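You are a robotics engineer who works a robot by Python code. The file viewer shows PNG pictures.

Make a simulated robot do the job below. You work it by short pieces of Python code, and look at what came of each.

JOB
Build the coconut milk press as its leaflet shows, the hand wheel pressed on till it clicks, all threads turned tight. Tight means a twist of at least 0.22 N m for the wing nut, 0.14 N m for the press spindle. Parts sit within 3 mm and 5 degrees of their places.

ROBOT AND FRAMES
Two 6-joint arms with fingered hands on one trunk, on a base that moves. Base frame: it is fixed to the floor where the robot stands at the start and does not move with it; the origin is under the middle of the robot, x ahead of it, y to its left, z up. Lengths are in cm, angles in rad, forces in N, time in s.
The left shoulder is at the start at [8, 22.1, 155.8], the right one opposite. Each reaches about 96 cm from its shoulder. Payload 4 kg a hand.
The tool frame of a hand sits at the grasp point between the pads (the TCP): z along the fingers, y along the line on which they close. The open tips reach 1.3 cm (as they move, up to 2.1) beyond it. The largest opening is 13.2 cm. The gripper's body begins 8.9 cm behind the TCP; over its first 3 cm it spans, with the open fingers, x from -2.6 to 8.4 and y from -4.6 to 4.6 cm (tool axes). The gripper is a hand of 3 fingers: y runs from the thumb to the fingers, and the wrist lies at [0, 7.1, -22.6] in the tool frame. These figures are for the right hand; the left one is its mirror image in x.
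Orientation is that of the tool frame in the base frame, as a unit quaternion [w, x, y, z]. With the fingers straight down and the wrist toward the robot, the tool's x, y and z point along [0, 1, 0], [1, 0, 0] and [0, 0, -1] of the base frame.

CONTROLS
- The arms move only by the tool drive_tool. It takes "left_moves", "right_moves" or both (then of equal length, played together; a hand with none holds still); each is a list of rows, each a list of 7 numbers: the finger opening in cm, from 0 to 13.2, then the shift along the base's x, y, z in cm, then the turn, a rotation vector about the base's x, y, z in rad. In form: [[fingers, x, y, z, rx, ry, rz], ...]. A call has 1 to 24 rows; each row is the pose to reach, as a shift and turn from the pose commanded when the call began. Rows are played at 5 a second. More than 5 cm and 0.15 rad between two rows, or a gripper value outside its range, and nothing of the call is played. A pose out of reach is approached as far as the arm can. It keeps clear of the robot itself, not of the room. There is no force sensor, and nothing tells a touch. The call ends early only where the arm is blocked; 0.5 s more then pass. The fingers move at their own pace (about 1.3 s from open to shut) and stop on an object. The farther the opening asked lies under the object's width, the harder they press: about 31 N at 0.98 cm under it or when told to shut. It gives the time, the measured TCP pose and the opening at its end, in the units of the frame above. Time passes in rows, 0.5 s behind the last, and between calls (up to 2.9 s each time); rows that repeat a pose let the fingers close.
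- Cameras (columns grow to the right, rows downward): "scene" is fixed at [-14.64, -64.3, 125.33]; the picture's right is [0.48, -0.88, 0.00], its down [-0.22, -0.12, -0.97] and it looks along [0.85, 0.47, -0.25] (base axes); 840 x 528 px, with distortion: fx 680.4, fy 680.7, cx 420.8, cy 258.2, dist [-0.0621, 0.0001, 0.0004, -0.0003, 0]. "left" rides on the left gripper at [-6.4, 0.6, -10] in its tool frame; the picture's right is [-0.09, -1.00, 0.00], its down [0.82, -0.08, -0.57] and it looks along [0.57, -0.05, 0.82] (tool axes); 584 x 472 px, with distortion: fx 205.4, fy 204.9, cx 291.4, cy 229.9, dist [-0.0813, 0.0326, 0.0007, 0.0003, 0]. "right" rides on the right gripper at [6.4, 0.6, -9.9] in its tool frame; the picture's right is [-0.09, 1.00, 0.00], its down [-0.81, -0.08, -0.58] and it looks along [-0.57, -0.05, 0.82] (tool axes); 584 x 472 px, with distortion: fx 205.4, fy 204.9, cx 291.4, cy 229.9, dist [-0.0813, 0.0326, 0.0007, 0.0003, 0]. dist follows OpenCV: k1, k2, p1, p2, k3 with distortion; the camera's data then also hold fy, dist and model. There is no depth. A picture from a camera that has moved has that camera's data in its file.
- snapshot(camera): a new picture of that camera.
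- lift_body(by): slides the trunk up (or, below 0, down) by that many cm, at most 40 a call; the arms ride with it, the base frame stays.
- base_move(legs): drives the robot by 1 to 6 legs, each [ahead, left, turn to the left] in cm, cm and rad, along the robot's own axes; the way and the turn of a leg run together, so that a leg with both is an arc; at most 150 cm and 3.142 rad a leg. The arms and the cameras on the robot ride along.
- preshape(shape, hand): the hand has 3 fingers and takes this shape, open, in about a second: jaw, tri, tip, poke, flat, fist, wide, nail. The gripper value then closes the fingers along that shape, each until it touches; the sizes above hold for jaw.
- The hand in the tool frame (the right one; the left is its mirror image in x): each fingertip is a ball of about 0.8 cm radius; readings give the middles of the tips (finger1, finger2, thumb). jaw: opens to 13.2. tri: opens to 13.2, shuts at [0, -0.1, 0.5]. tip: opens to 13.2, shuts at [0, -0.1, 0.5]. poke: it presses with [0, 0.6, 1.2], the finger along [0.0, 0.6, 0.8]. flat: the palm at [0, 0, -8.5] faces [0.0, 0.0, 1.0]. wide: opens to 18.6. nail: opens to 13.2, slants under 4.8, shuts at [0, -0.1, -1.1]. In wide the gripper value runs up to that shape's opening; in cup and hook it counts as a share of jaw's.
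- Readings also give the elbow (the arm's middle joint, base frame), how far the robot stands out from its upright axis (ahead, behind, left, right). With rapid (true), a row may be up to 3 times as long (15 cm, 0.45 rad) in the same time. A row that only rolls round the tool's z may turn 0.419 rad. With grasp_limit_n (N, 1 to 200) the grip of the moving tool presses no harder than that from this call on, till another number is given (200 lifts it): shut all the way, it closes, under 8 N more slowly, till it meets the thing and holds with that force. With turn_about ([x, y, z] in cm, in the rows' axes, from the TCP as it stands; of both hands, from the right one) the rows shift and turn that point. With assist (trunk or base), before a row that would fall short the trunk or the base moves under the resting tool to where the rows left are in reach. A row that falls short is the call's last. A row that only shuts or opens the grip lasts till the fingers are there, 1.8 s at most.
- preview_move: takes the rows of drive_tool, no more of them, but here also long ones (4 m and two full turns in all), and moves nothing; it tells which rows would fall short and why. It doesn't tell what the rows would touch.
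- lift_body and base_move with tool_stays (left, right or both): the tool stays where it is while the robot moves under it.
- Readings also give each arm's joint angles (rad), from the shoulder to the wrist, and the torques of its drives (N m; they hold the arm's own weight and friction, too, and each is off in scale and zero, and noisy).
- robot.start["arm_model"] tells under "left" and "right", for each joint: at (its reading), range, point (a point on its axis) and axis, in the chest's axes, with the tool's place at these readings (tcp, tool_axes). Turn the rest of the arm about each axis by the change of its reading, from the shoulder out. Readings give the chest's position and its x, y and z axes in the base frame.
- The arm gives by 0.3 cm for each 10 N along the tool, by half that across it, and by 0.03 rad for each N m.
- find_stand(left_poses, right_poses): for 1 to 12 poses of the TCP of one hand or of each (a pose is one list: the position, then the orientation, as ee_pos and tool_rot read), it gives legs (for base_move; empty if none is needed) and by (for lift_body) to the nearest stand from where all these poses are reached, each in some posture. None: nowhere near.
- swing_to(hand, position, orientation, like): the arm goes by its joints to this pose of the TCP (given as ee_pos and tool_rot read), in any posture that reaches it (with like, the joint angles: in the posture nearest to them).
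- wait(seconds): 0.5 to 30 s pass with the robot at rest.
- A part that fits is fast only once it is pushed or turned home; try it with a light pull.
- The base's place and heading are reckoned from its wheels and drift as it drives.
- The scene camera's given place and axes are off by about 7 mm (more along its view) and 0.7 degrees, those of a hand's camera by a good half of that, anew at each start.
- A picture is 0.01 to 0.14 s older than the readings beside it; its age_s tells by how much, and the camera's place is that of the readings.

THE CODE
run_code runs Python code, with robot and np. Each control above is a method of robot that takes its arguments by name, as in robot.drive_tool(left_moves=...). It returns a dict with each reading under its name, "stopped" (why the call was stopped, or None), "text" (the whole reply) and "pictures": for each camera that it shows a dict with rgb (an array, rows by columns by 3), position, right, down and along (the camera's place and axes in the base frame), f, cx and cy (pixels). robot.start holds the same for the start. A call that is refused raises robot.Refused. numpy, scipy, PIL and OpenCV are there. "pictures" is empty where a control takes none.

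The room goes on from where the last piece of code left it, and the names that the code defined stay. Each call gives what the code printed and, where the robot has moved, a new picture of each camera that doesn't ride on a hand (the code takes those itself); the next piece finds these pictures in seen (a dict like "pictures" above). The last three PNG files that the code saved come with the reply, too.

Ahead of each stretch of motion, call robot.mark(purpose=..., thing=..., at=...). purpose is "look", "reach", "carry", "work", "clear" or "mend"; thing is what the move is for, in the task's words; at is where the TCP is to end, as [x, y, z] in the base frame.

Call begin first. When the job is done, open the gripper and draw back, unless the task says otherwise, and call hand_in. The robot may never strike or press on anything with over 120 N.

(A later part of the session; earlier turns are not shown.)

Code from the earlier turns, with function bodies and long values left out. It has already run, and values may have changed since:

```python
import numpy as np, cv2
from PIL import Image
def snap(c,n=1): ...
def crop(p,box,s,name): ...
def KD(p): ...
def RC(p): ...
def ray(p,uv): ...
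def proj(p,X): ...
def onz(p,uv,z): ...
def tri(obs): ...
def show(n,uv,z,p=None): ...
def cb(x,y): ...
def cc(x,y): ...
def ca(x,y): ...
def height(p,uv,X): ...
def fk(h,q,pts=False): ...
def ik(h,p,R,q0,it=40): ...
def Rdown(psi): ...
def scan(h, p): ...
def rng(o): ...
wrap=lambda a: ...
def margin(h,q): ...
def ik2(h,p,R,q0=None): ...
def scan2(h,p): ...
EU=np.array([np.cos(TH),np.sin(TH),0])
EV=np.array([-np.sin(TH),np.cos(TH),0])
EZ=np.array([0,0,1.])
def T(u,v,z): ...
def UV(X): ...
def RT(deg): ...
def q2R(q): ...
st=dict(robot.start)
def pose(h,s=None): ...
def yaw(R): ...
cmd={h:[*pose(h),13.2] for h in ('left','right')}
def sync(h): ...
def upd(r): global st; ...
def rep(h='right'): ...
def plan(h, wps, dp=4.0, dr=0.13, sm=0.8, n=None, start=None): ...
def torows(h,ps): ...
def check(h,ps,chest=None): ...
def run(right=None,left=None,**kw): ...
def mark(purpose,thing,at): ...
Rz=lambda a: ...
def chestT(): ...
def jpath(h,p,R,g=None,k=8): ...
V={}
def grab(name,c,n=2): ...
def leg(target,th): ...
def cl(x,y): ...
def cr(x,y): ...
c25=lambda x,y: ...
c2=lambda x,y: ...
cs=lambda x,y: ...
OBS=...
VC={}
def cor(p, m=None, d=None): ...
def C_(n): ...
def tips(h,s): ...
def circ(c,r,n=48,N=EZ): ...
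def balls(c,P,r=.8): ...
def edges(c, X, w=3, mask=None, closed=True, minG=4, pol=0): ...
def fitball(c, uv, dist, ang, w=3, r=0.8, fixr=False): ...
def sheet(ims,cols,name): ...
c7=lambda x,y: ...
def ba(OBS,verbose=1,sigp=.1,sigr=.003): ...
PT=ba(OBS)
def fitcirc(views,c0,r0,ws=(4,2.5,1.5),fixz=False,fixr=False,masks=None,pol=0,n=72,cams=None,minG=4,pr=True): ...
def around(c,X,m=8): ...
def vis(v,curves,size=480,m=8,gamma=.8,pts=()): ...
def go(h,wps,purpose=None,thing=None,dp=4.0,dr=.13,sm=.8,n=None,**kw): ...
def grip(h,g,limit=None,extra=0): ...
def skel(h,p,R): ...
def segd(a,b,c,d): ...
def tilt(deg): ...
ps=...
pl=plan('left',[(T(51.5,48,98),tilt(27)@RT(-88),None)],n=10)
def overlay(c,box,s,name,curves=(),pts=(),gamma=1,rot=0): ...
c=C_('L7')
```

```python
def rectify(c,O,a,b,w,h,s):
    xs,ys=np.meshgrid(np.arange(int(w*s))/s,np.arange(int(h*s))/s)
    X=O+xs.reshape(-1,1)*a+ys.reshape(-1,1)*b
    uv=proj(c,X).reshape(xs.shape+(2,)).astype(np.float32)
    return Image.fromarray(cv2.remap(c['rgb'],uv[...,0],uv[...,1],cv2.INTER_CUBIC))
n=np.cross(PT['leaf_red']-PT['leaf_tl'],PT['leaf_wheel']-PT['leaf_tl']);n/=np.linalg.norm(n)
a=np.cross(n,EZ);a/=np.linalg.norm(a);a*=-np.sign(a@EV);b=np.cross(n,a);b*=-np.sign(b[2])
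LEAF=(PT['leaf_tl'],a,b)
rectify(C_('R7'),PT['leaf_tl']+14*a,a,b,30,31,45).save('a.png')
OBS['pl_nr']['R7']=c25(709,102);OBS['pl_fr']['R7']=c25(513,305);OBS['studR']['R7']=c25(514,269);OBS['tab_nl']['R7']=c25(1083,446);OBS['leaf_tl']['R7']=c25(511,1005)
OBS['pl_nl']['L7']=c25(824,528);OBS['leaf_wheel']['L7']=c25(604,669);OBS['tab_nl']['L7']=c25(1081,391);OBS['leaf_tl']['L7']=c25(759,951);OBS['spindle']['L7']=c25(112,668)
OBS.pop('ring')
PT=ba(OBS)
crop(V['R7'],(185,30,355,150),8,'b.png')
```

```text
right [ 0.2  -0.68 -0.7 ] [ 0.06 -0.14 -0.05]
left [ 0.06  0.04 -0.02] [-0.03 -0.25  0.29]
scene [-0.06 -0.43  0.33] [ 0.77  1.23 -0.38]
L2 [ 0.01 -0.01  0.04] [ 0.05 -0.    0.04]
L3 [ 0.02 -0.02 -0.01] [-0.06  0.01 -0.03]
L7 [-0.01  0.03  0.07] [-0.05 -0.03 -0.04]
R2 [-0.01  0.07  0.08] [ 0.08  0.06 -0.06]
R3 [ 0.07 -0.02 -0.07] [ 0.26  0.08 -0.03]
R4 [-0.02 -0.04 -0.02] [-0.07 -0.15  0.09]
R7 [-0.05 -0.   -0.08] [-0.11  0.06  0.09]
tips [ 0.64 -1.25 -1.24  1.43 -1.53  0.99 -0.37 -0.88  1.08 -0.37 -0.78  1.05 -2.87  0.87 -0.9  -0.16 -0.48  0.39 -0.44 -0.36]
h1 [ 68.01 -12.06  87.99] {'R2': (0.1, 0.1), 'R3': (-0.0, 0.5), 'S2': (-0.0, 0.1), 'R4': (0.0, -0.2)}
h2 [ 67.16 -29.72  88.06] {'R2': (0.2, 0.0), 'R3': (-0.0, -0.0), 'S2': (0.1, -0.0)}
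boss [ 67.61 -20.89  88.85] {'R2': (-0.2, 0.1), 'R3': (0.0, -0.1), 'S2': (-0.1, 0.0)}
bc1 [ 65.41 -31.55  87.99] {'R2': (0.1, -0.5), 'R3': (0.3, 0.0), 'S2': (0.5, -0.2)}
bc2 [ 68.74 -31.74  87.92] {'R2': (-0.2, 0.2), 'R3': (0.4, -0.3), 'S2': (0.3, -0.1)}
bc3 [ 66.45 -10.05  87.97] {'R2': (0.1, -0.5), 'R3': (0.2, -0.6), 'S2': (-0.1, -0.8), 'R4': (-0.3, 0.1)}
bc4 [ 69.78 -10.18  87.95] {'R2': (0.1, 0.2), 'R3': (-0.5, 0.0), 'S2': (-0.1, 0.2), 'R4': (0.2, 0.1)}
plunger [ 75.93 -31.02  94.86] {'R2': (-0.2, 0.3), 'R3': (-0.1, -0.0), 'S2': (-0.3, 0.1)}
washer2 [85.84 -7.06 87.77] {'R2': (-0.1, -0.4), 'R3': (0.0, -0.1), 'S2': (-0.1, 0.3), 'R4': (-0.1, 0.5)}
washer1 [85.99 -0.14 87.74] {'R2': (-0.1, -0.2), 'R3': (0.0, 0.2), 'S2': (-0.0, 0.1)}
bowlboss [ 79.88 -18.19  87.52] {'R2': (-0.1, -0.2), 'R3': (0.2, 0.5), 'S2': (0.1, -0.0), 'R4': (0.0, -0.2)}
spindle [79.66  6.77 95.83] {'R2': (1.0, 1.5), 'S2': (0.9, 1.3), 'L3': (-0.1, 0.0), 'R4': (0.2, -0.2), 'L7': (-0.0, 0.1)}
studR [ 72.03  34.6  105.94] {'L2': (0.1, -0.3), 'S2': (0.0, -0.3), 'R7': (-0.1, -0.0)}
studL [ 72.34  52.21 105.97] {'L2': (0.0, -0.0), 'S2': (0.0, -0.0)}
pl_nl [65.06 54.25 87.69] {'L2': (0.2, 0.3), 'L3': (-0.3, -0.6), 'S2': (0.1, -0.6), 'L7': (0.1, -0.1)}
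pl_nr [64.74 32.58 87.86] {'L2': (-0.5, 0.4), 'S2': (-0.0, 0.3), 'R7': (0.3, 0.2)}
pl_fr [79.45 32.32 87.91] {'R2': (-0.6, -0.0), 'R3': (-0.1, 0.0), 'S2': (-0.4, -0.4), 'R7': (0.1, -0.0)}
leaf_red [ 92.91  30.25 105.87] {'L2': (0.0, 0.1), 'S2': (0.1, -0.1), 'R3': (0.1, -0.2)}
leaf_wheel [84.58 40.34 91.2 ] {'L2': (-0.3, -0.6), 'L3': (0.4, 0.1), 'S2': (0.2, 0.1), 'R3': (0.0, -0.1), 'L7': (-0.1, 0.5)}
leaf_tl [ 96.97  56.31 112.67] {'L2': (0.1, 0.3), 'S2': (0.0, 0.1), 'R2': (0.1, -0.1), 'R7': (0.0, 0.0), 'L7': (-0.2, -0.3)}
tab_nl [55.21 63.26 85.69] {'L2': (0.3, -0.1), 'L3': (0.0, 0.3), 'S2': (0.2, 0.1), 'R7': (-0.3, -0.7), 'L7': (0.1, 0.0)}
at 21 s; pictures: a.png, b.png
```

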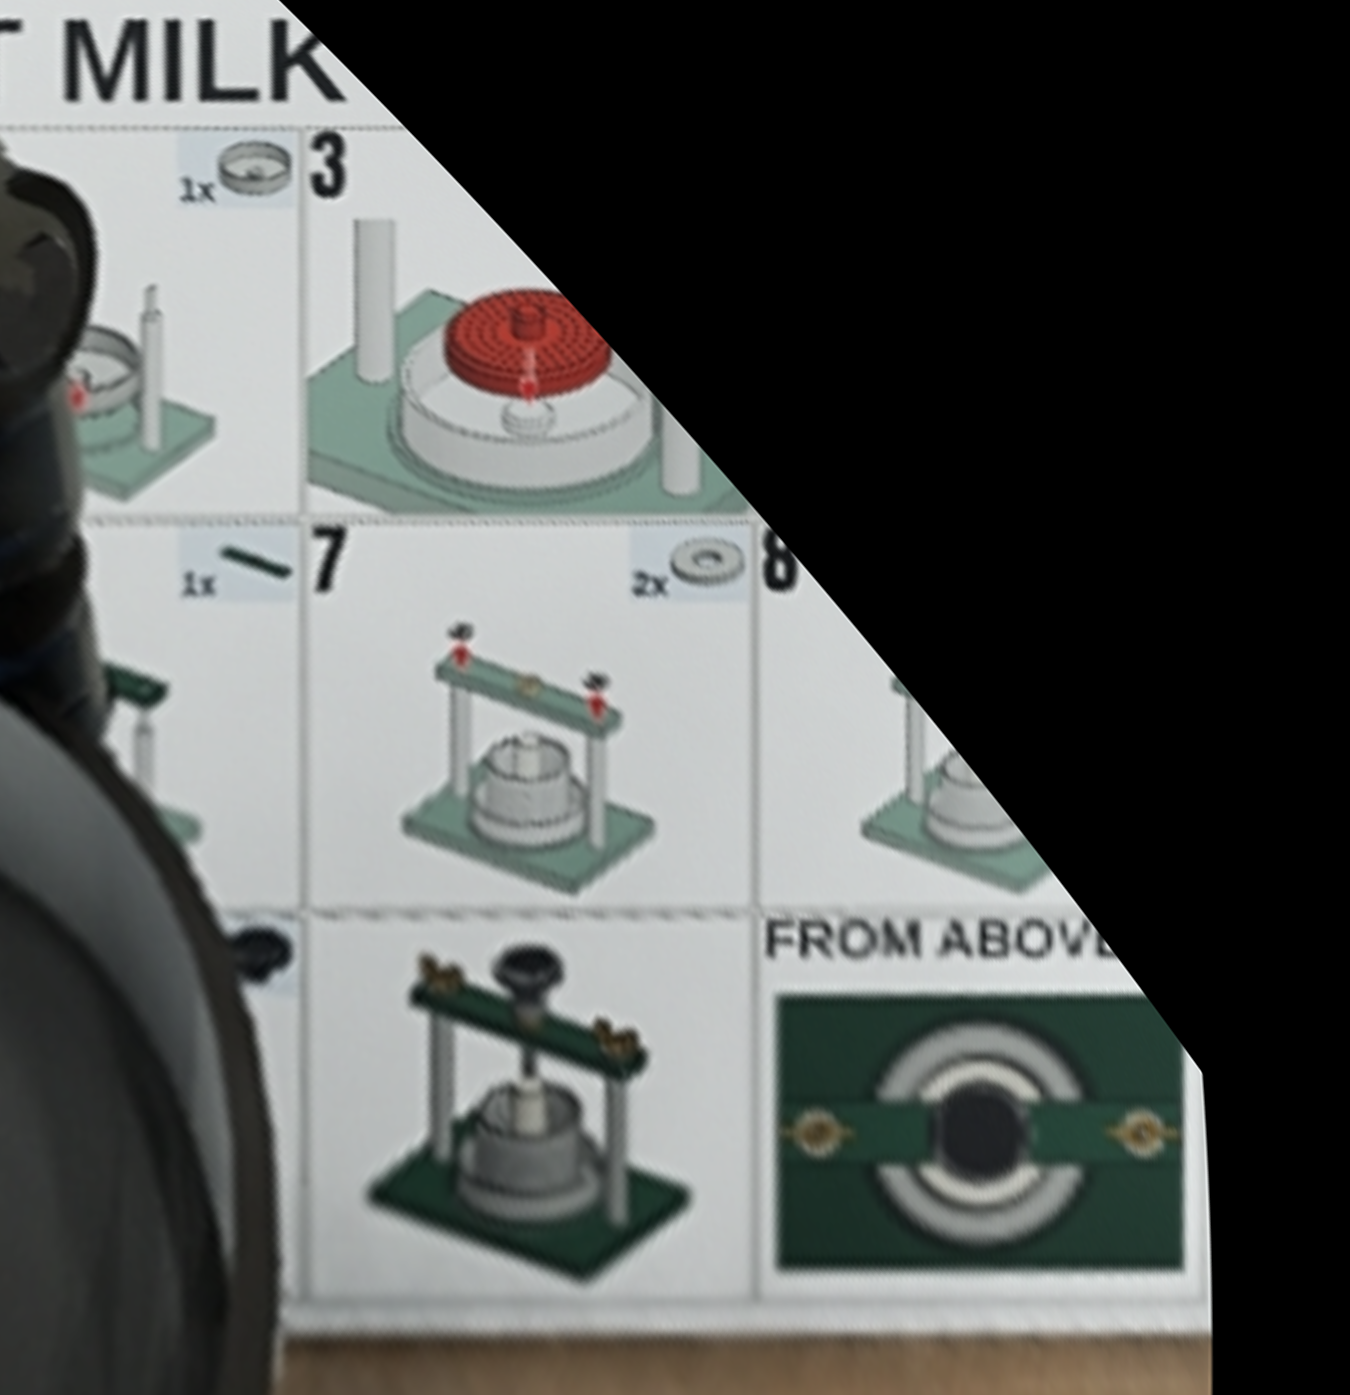

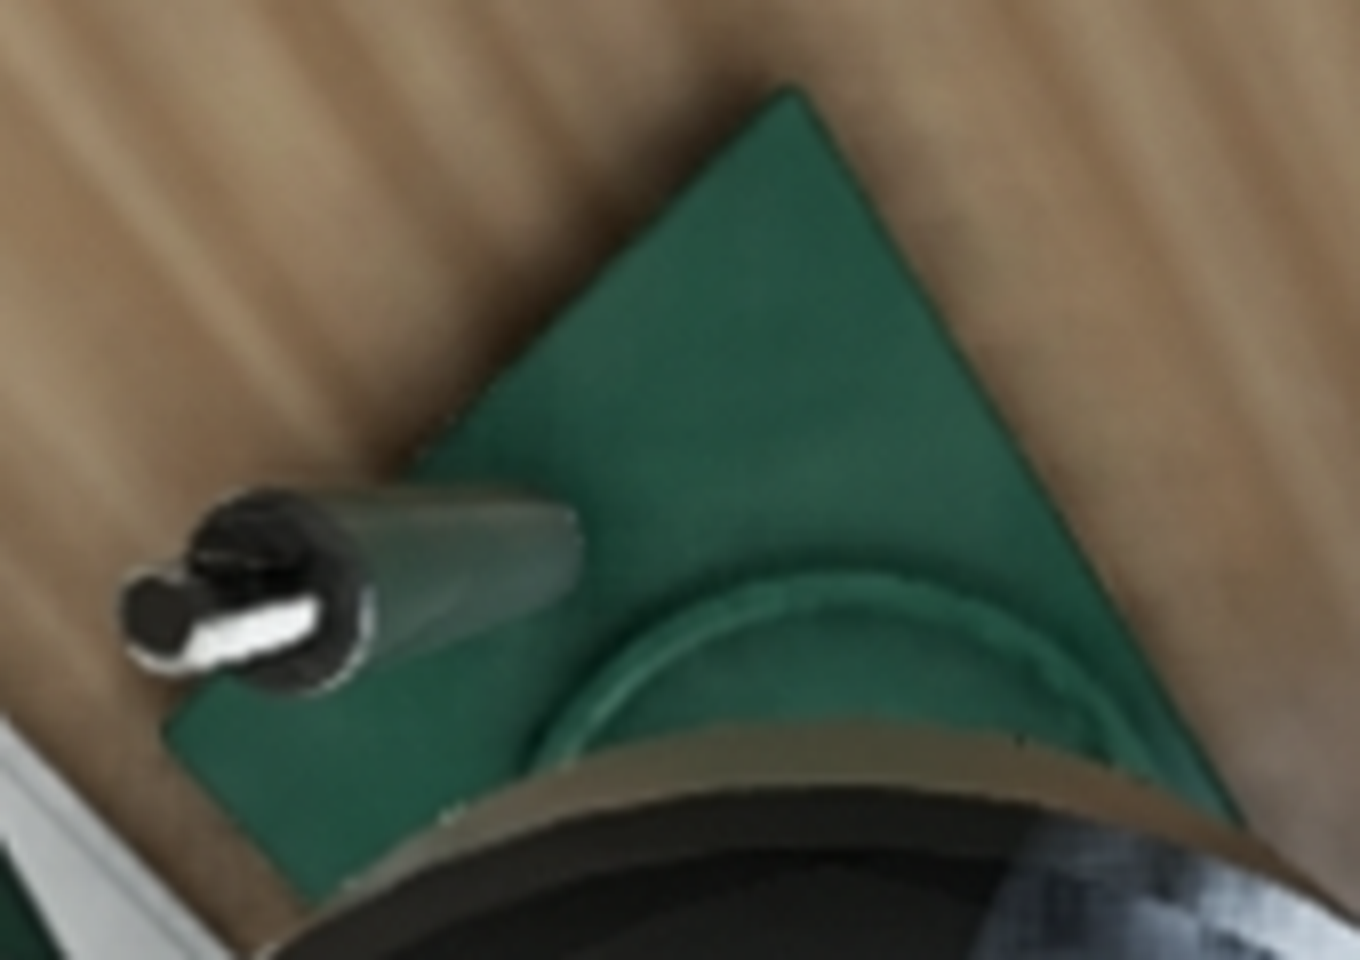

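```python
PC=T(72.2,43.38,87.85)
def toolcam(v):
    c=C_(v);p,R=V[v]['tool'];c=cor(V[v]);q=dict(c);q['position']=R.T@(c['position']-p)
    for k in('right','down','along'):q[k]=R.T@c[k]
    return q
def fitc1(c,c0,r0,**kw):
    m=kw.pop('mask',None)
    x=fitcirc(['x'],c0,r0,cams={'x':c},masks={'x':m} if m else None,pr=False,**kw);return x
tc=toolcam('R6')
xi=fitc1(tc,np.array([0,0,-.75]),5.65,ws=(3,2),fixz=True,mask=[(-90,50),(90,50)]);print('bowl inner?',xi)
xb=fitc1(tc,np.array([0,0,1.2]),.95,ws=(4,2),fixz=True);print('boss',xb)
tc5=toolcam('R5')
xo=fitc1(tc5,np.array([0,0,-.75]),5.95,ws=(3,2),fixz=True,mask=[(-30,15),(-155,25),(90,50)]);print('bowl outer',xo)
ims=[vis(tc,[circ(xi[:3],xi[3]),circ(xb[:3],xb[3])],700),vis(tc5,[circ(xo[:3],xo[3]),circ(xo[:3]+[0,0,3],xo[3])],700)]
for v in ('L2','L7','R7','S2'): ims.append(vis(v,[circ(PC+[0,0,.4],6.05),circ(PC+[0,0,.4],6.45)],700))
sheet(ims,2,'a.png')
```

```text
bowl inner? [-0.03  0.1  -0.75  5.78]
boss [0.12 0.03 1.2  1.08]
bowl outer [ 0.09 -0.11 -0.75  5.95]
at 21 s; pictures: none, as the robot has not moved
```

View /workdir/runs/start0/a.png

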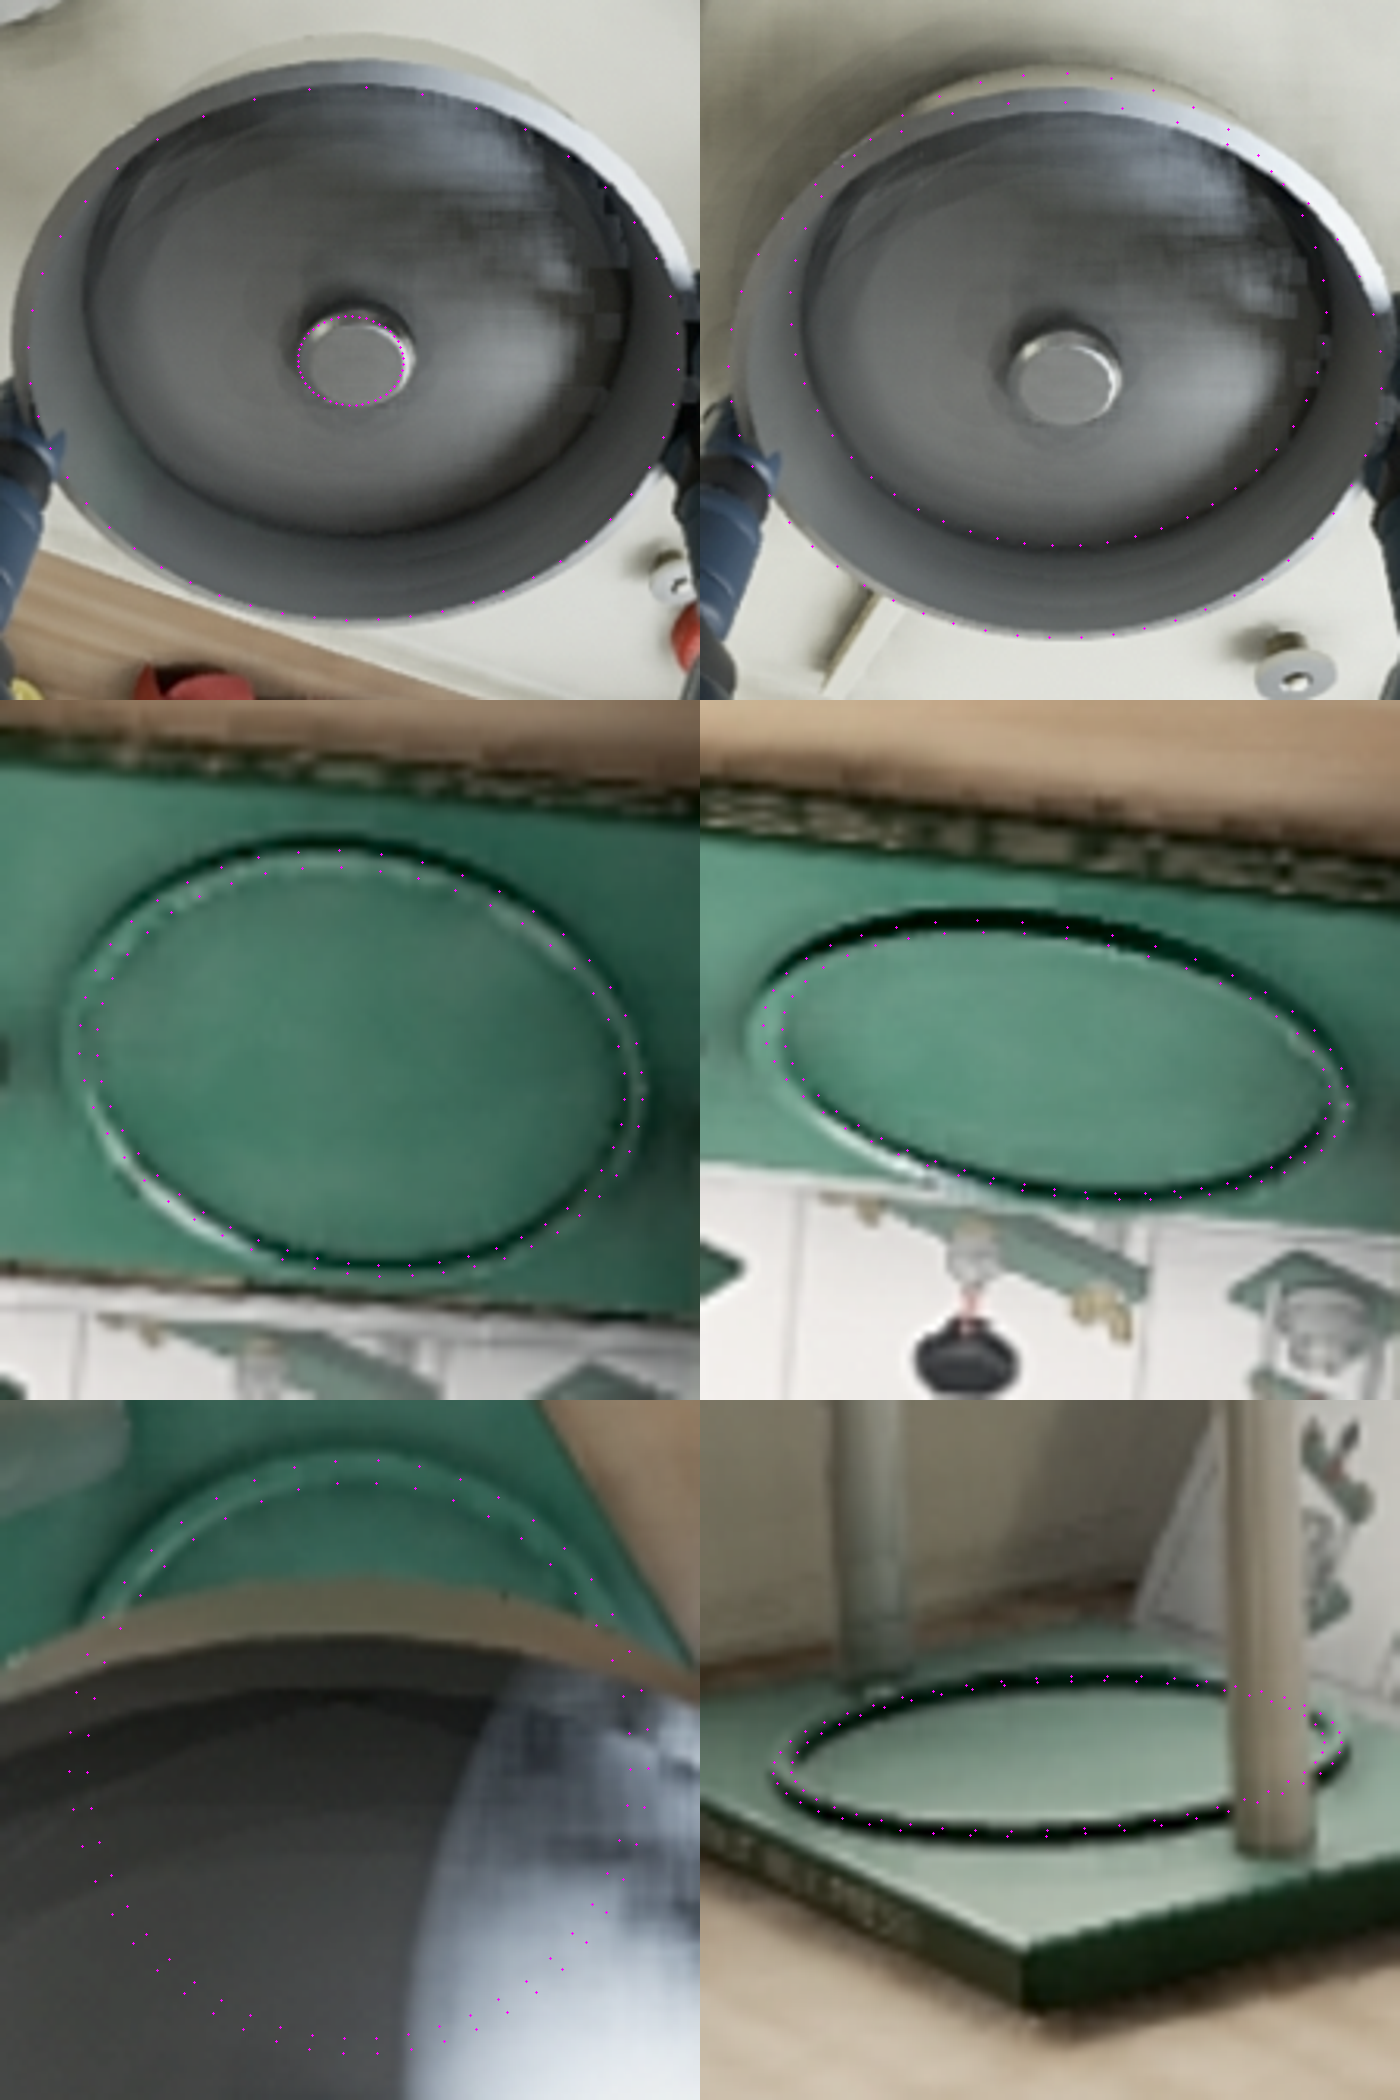

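```python
PC=T(72.2,43.28,87.85)
R=RT(130);tg=PC-R@[0,.1,0]
go('right',[(np.r_[tg[:2],100],R,None,3),(np.r_[tg[:2],91.4],R,None,2.5)],'carry','bowl')
grab('R8','right');grab('L8','left');grab('S8','scene')
p,R=pose('right');bc=p+R@[0,.1,-.75]
cv=[circ(PC+[0,0,.45],6.2),circ(PC+[0,0,.45],6.65),circ(bc,6.07),circ(bc-[0,0,3],6.07)]
sheet([vis(v,cv,700,m=14) for v in ('R8','L8','S8')],2,'a.png')
```

```text
right t 23.6 uvz [72.34 42.9  91.32] yaw 130.1 err [ 0.08 -0.3  -0.08] roterr(deg) [-0.2  -0.11  0.15] open 12.14 q [-0.89  0.69  0.    0.84 -0.69 -1.65 -1.4 ]
at 24 s; pictures: scene, a.png
```

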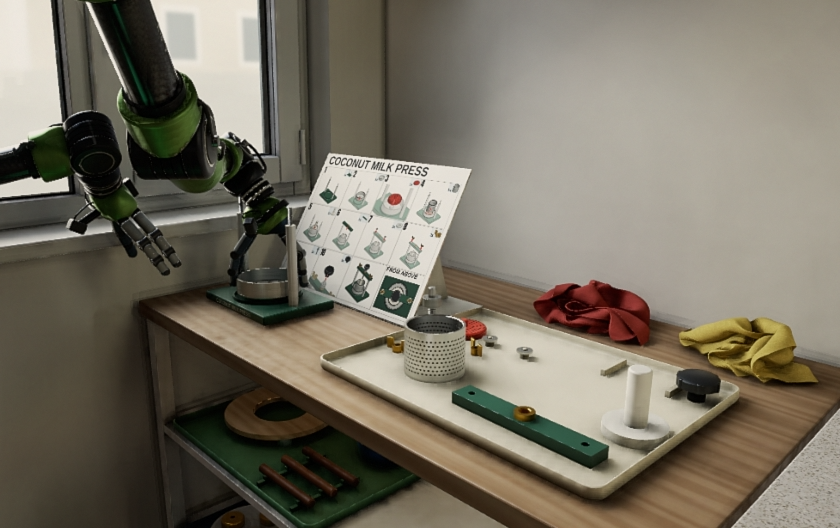

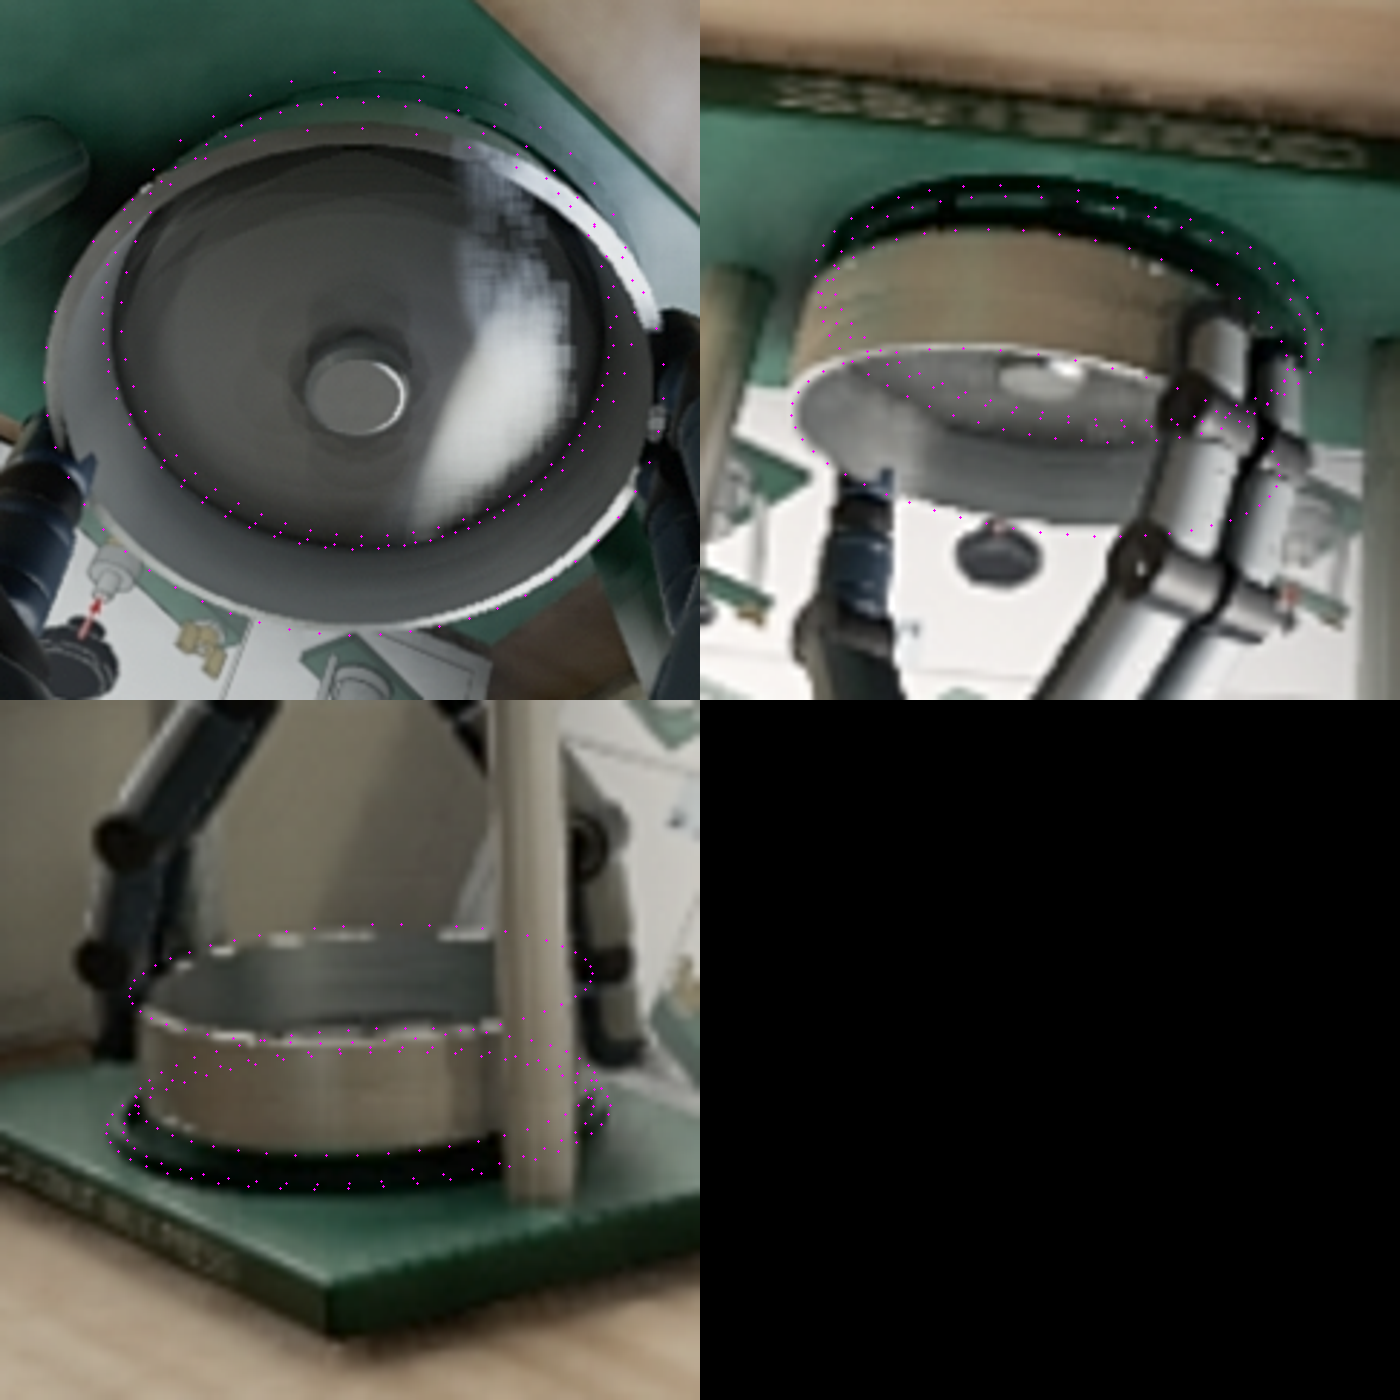

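```python
for v in ('L7','S7'): pass
VC['L8']=VC['L7']
# ring from unobstructed views: dark outer wall's foot and far inner wall's foot
x1=fitcirc(['L7','S2','L2'],PC,6.65,ws=(1.5,1.2),fixz=True,masks={'L7':[(-80,65)],'L2':[(-85,70)],'S2':[(130,42),(70,35)]},pol=1)
x2=fitcirc(['L7','S2','L2'],PC,6.2,ws=(1.5,1.2),fixz=True,masks={'L7':[(70,55)],'L2':[(70,45)],'S2':[(-110,60)]},pol=-1)
# bowl rim in the left and scene views
xb1=fitcirc(['L8','S8'],bc,5.93,ws=(2,1.5),masks={'L8':[(180,80)],'S8':[(180,130)]},fixr=True)
print('bowl by reading',UV(bc))
ims=[overlay(C_('R8'),(230,20,440,170),6,None,[circ(PC+[0,0,.45],6.65,120),np.linspace(PT['pl_nr'],PT['pl_nl'],60),circ(np.r_[PT['studR'][:2],87.85],.85)],gamma=.5)]
ims[0].save('a.png')
cv=[circ(x1[:3],x1[3]),circ(x2[:3],x2[3])]
sheet([vis(v,cv,600) for v in ('L7','S2')]+[vis(v,[circ(xb1[:3],xb1[3])],600,m=14) for v in ('L8','S8')],2,'b.png')
```

```text
circle uvz [73.12 43.23 87.85] r 7.24 med 0.44 [17, 14, 24]
 circle uvz [71.98 43.2  87.85] r 6.42 med 0.42 [18, 13, 15]
 circle uvz [72.61 42.79 92.02] r 5.93 med 0.27 [31, 34]
bowl by reading [72.28 42.98 92.07]
at 24 s; pictures: a.png, b.png
```

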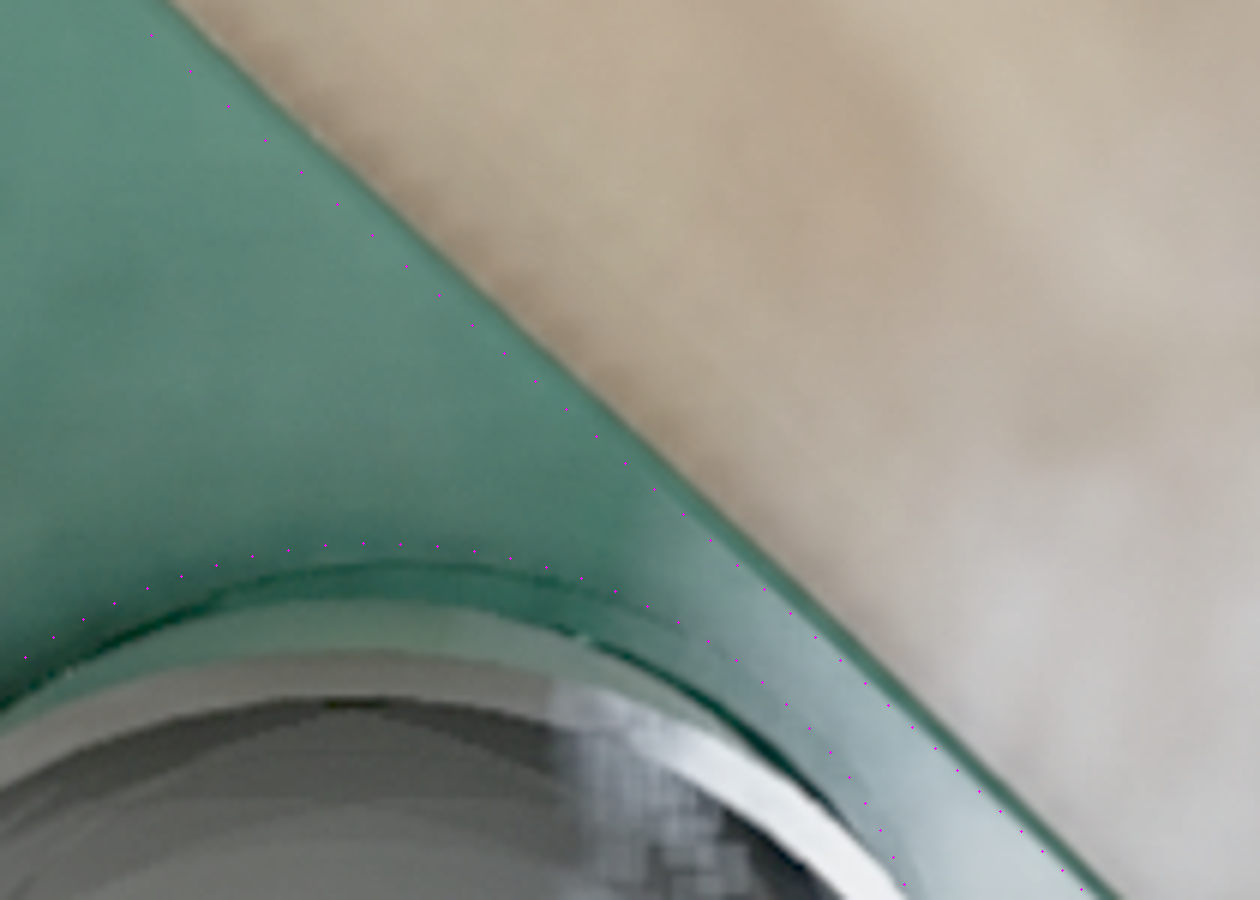

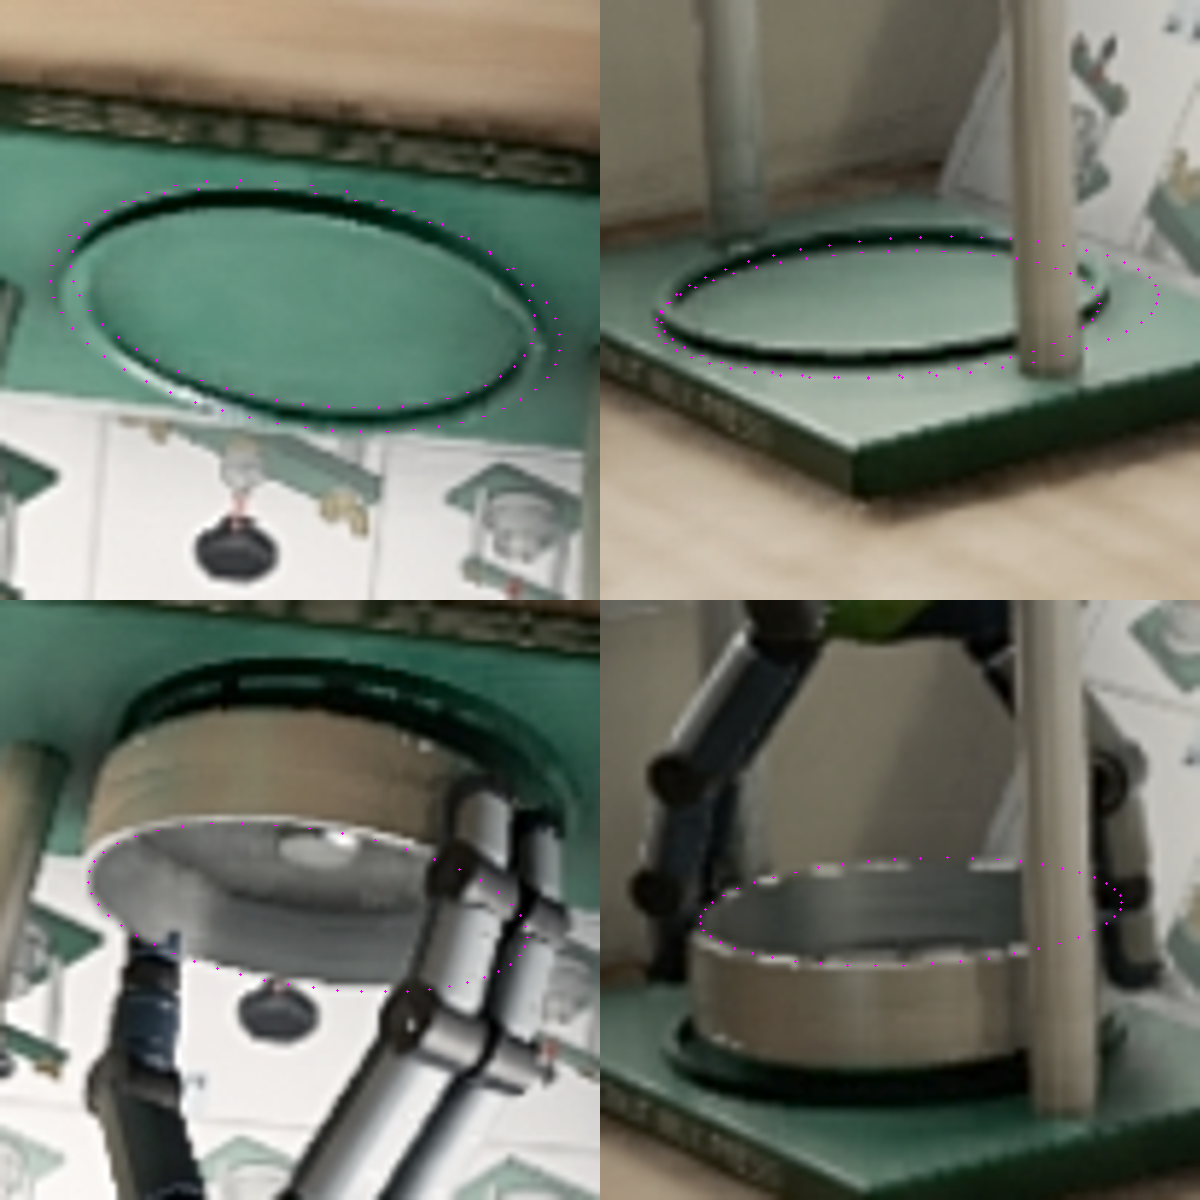

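```python
g=cmd['right'][0]+T(-.13,.42,0)
go('right',[(np.r_[g[:2],91.0],None,None,.5),(np.r_[g[:2],90.1],None,None,.5)],'carry','bowl',sm=.4)
print(st['right_fingertips'],st['right_joint torques'])
grab('R9','right');grab('L9','left');grab('S9','scene')
p,R=pose('right');bc=p+R@[0,.1,-.75]
cv=[circ(PC+[0,0,.45],6.65),circ(bc,6.07)]
sheet([vis(v,cv,700,m=14,gamma=.6) for v in ('R9','L9','S9')],2,'a.png')
```

```text
right t 24.8 uvz [72.31 43.43 90.41] yaw 130.3 err [ 0.17 -0.19  0.31] roterr(deg) [0.   0.   0.26] open 12.14 q [-0.89  0.72  0.    0.75 -0.68 -1.61 -1.36]
[[1.19, 6.64, 0.7], [-1.21, 6.5, 0.71], [0.07, -6.46, 0.57]] [0.34, 19.5, 0.13, 6.49, -0.32, -0.28, -0.15]
at 25 s; pictures: scene, a.png
```

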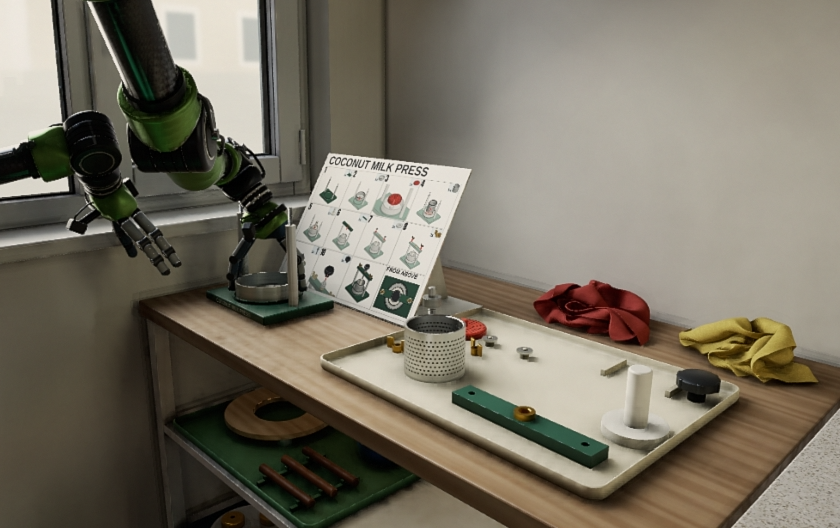

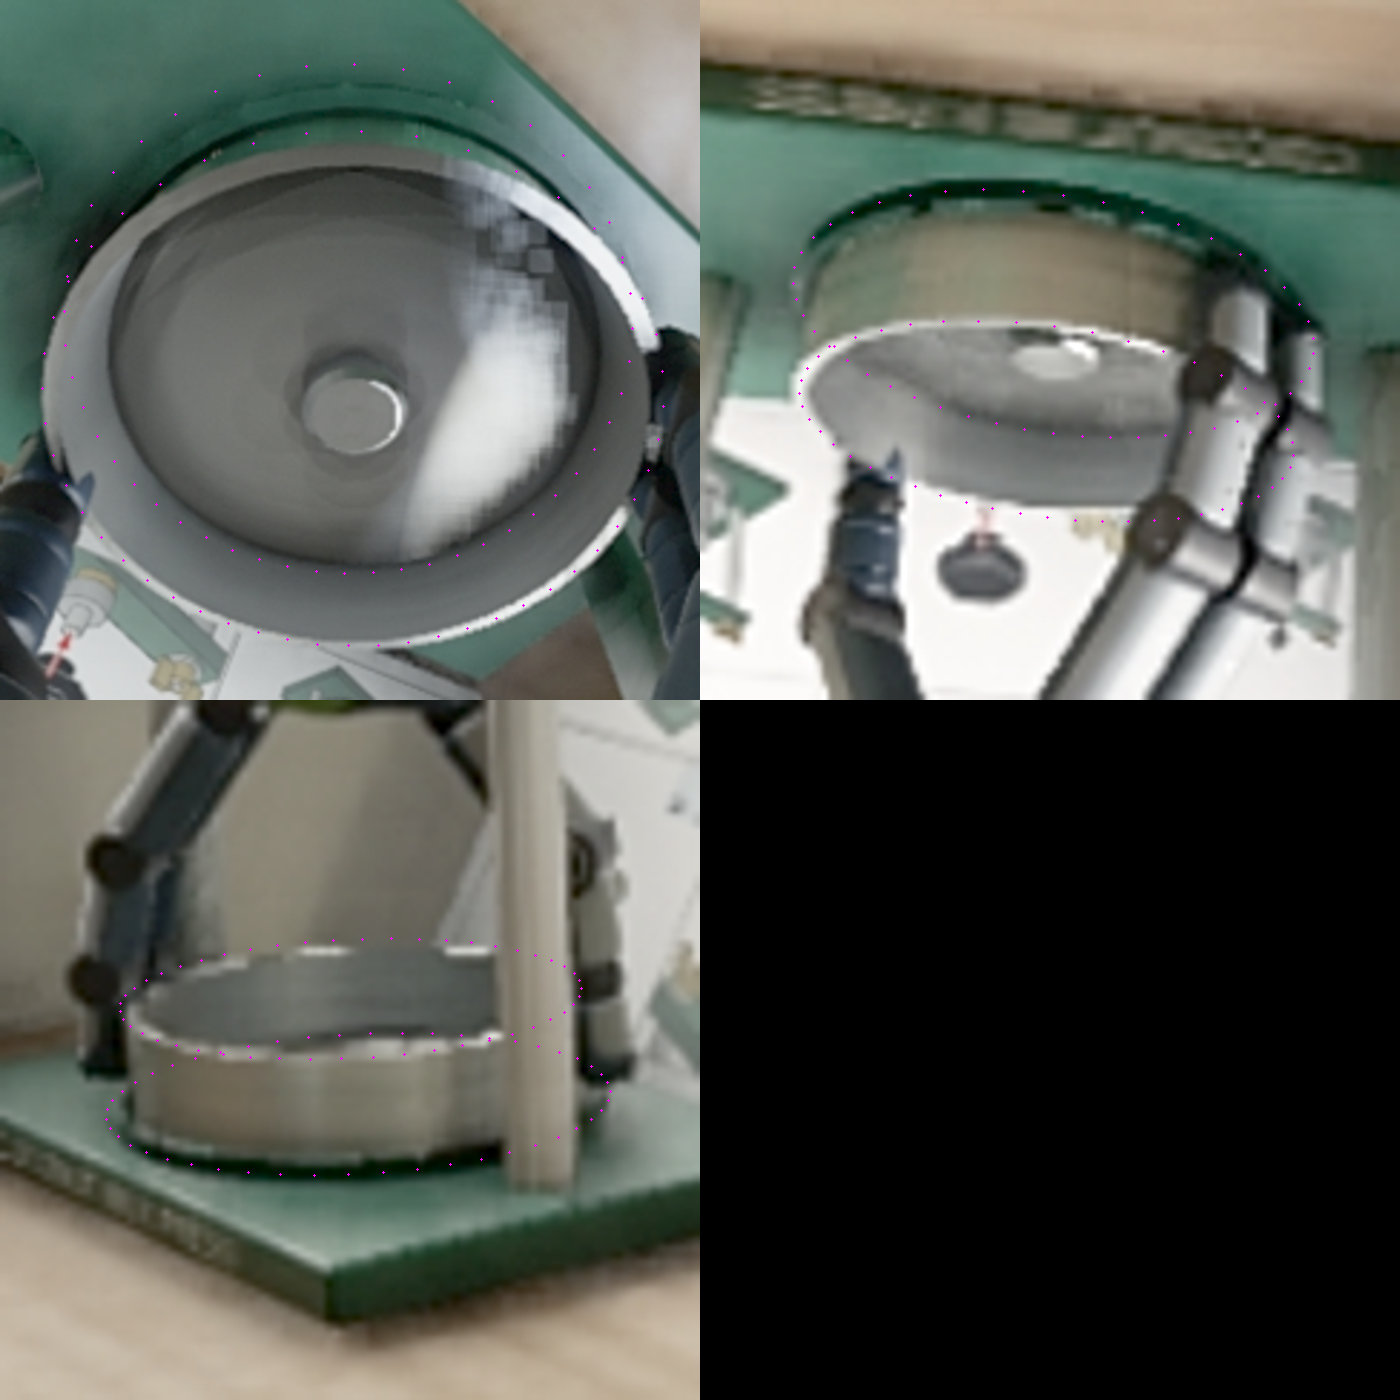

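```python
VC['L9']=VC['L7']
xb2=fitcirc(['L9','S9'],xb1[:3]+T(-.13,.42,-1.3),5.93,ws=(2,1.5),masks={'L9':[(180,80)],'S9':[(180,130)]},fixr=True)
def fkw(h,s):
    C=np.array(s['chest axes']).T;t,R=fk(h,s[h+'_joint angles']);return C@t+np.array(s['chest position'])
for v in ('R7','R8','R9'):
    s=V[v]['st'];print(v,UV(s['right_ee_pos']),UV(fkw('right',s)),UV(s['chest position']),s['right_joint torques'],UV(s['left_ee_pos']))
sheet([overlay(C_(v),(215,245,315,315),7,None,gamma=.6) for v in ('S7','S8','S9')]+[overlay(C_(v),(200,195,300,265),7,None,gamma=.6,rot=180) for v in ('L7','L8','L9')],2,'a.png')
```

```text
circle uvz [72.23 43.25 91.12] r 5.93 med 0.27 [32, 33]
R7 [ 72.01  43.24 110.77] [ 71.58  43.3  110.93] [ 21.04  23.61 145.73] [1.19, 22.08, 0.17, 8.57, -0.59, 0.04, -0.12] [51.66 48.09 97.94]
R8 [72.34 42.9  91.32] [71.85 42.94 91.35] [ 21.04  23.62 145.73] [1.92, 22.43, -0.56, 9.03, -0.64, -0.2, -0.12] [51.65 48.08 97.94]
R9 [72.31 43.43 90.41] [71.89 43.51 90.4 ] [ 21.03  23.6  145.74] [0.34, 19.5, 0.13, 6.49, -0.32, -0.28, -0.15] [51.65 48.07 97.95]
at 25 s; pictures: a.png
```

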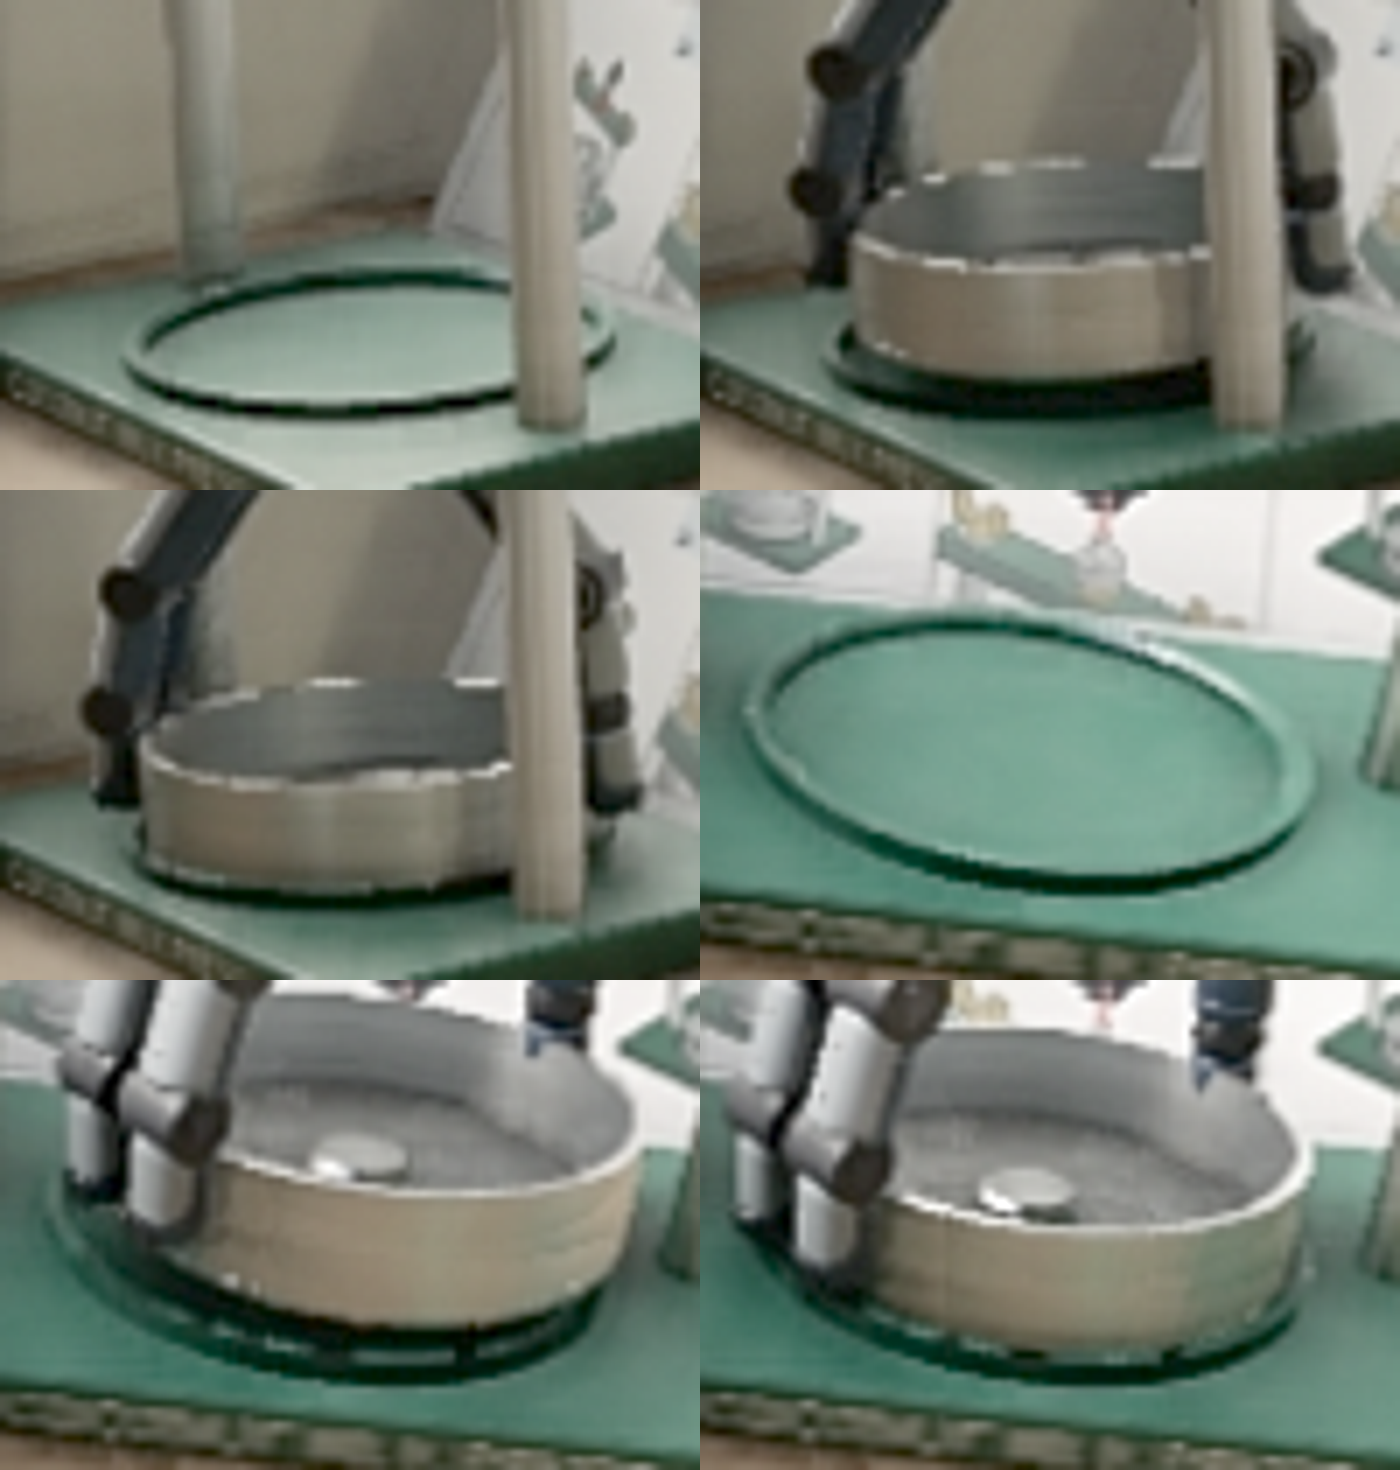

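```python
def topview(c,ctr,w,s,gamma=.6,curves=(),grid=0):
    # u up, v to the left
    c=dict(c);c['rgb']=(255*(c['rgb']/255.)**gamma).astype(np.uint8)
    im=np.array(rectify(c,ctr+EU*w/2+EV*w/2,-EV,-EU,w,w,s))
    for X in curves:
        for x in X:
            d=UV(x-ctr);cv2.circle(im,(int(round((w/2-d[1])*s)),int(round((w/2-d[0])*s))),1,(255,0,255),-1)
    if grid:
        for k in np.arange(-int(w/2/grid),int(w/2/grid)+1)*grid:
            for j in np.arange(-int(w/2/grid),int(w/2/grid)+1)*grid:
                cv2.drawMarker(im,(int(round((w/2-k)*s)),int(round((w/2-j)*s))),(0,255,255),cv2.MARKER_CROSS,9 if k==0 and j==0 else 3,1)
    return Image.fromarray(im)
R9=grab('R9','right',8);c=C_('R9');ctr=np.r_[bc[:2],88.2]
topview(c,ctr,16,85,.5,[circ(ctr,6.07,90),circ(ctr,6.55,90)]).save('a.png')
c=C_('L2');ctr2=np.r_[PC[:2],88.2]
sheet([topview(C_(v),ctr2,16,42,.7,[circ(ctr2,6.2,60),circ(ctr2,6.55,60)]) for v in ('L2','L7','R7','S7')],2,'b.png')
```

```text
at 25 s; pictures: a.png, b.png
```

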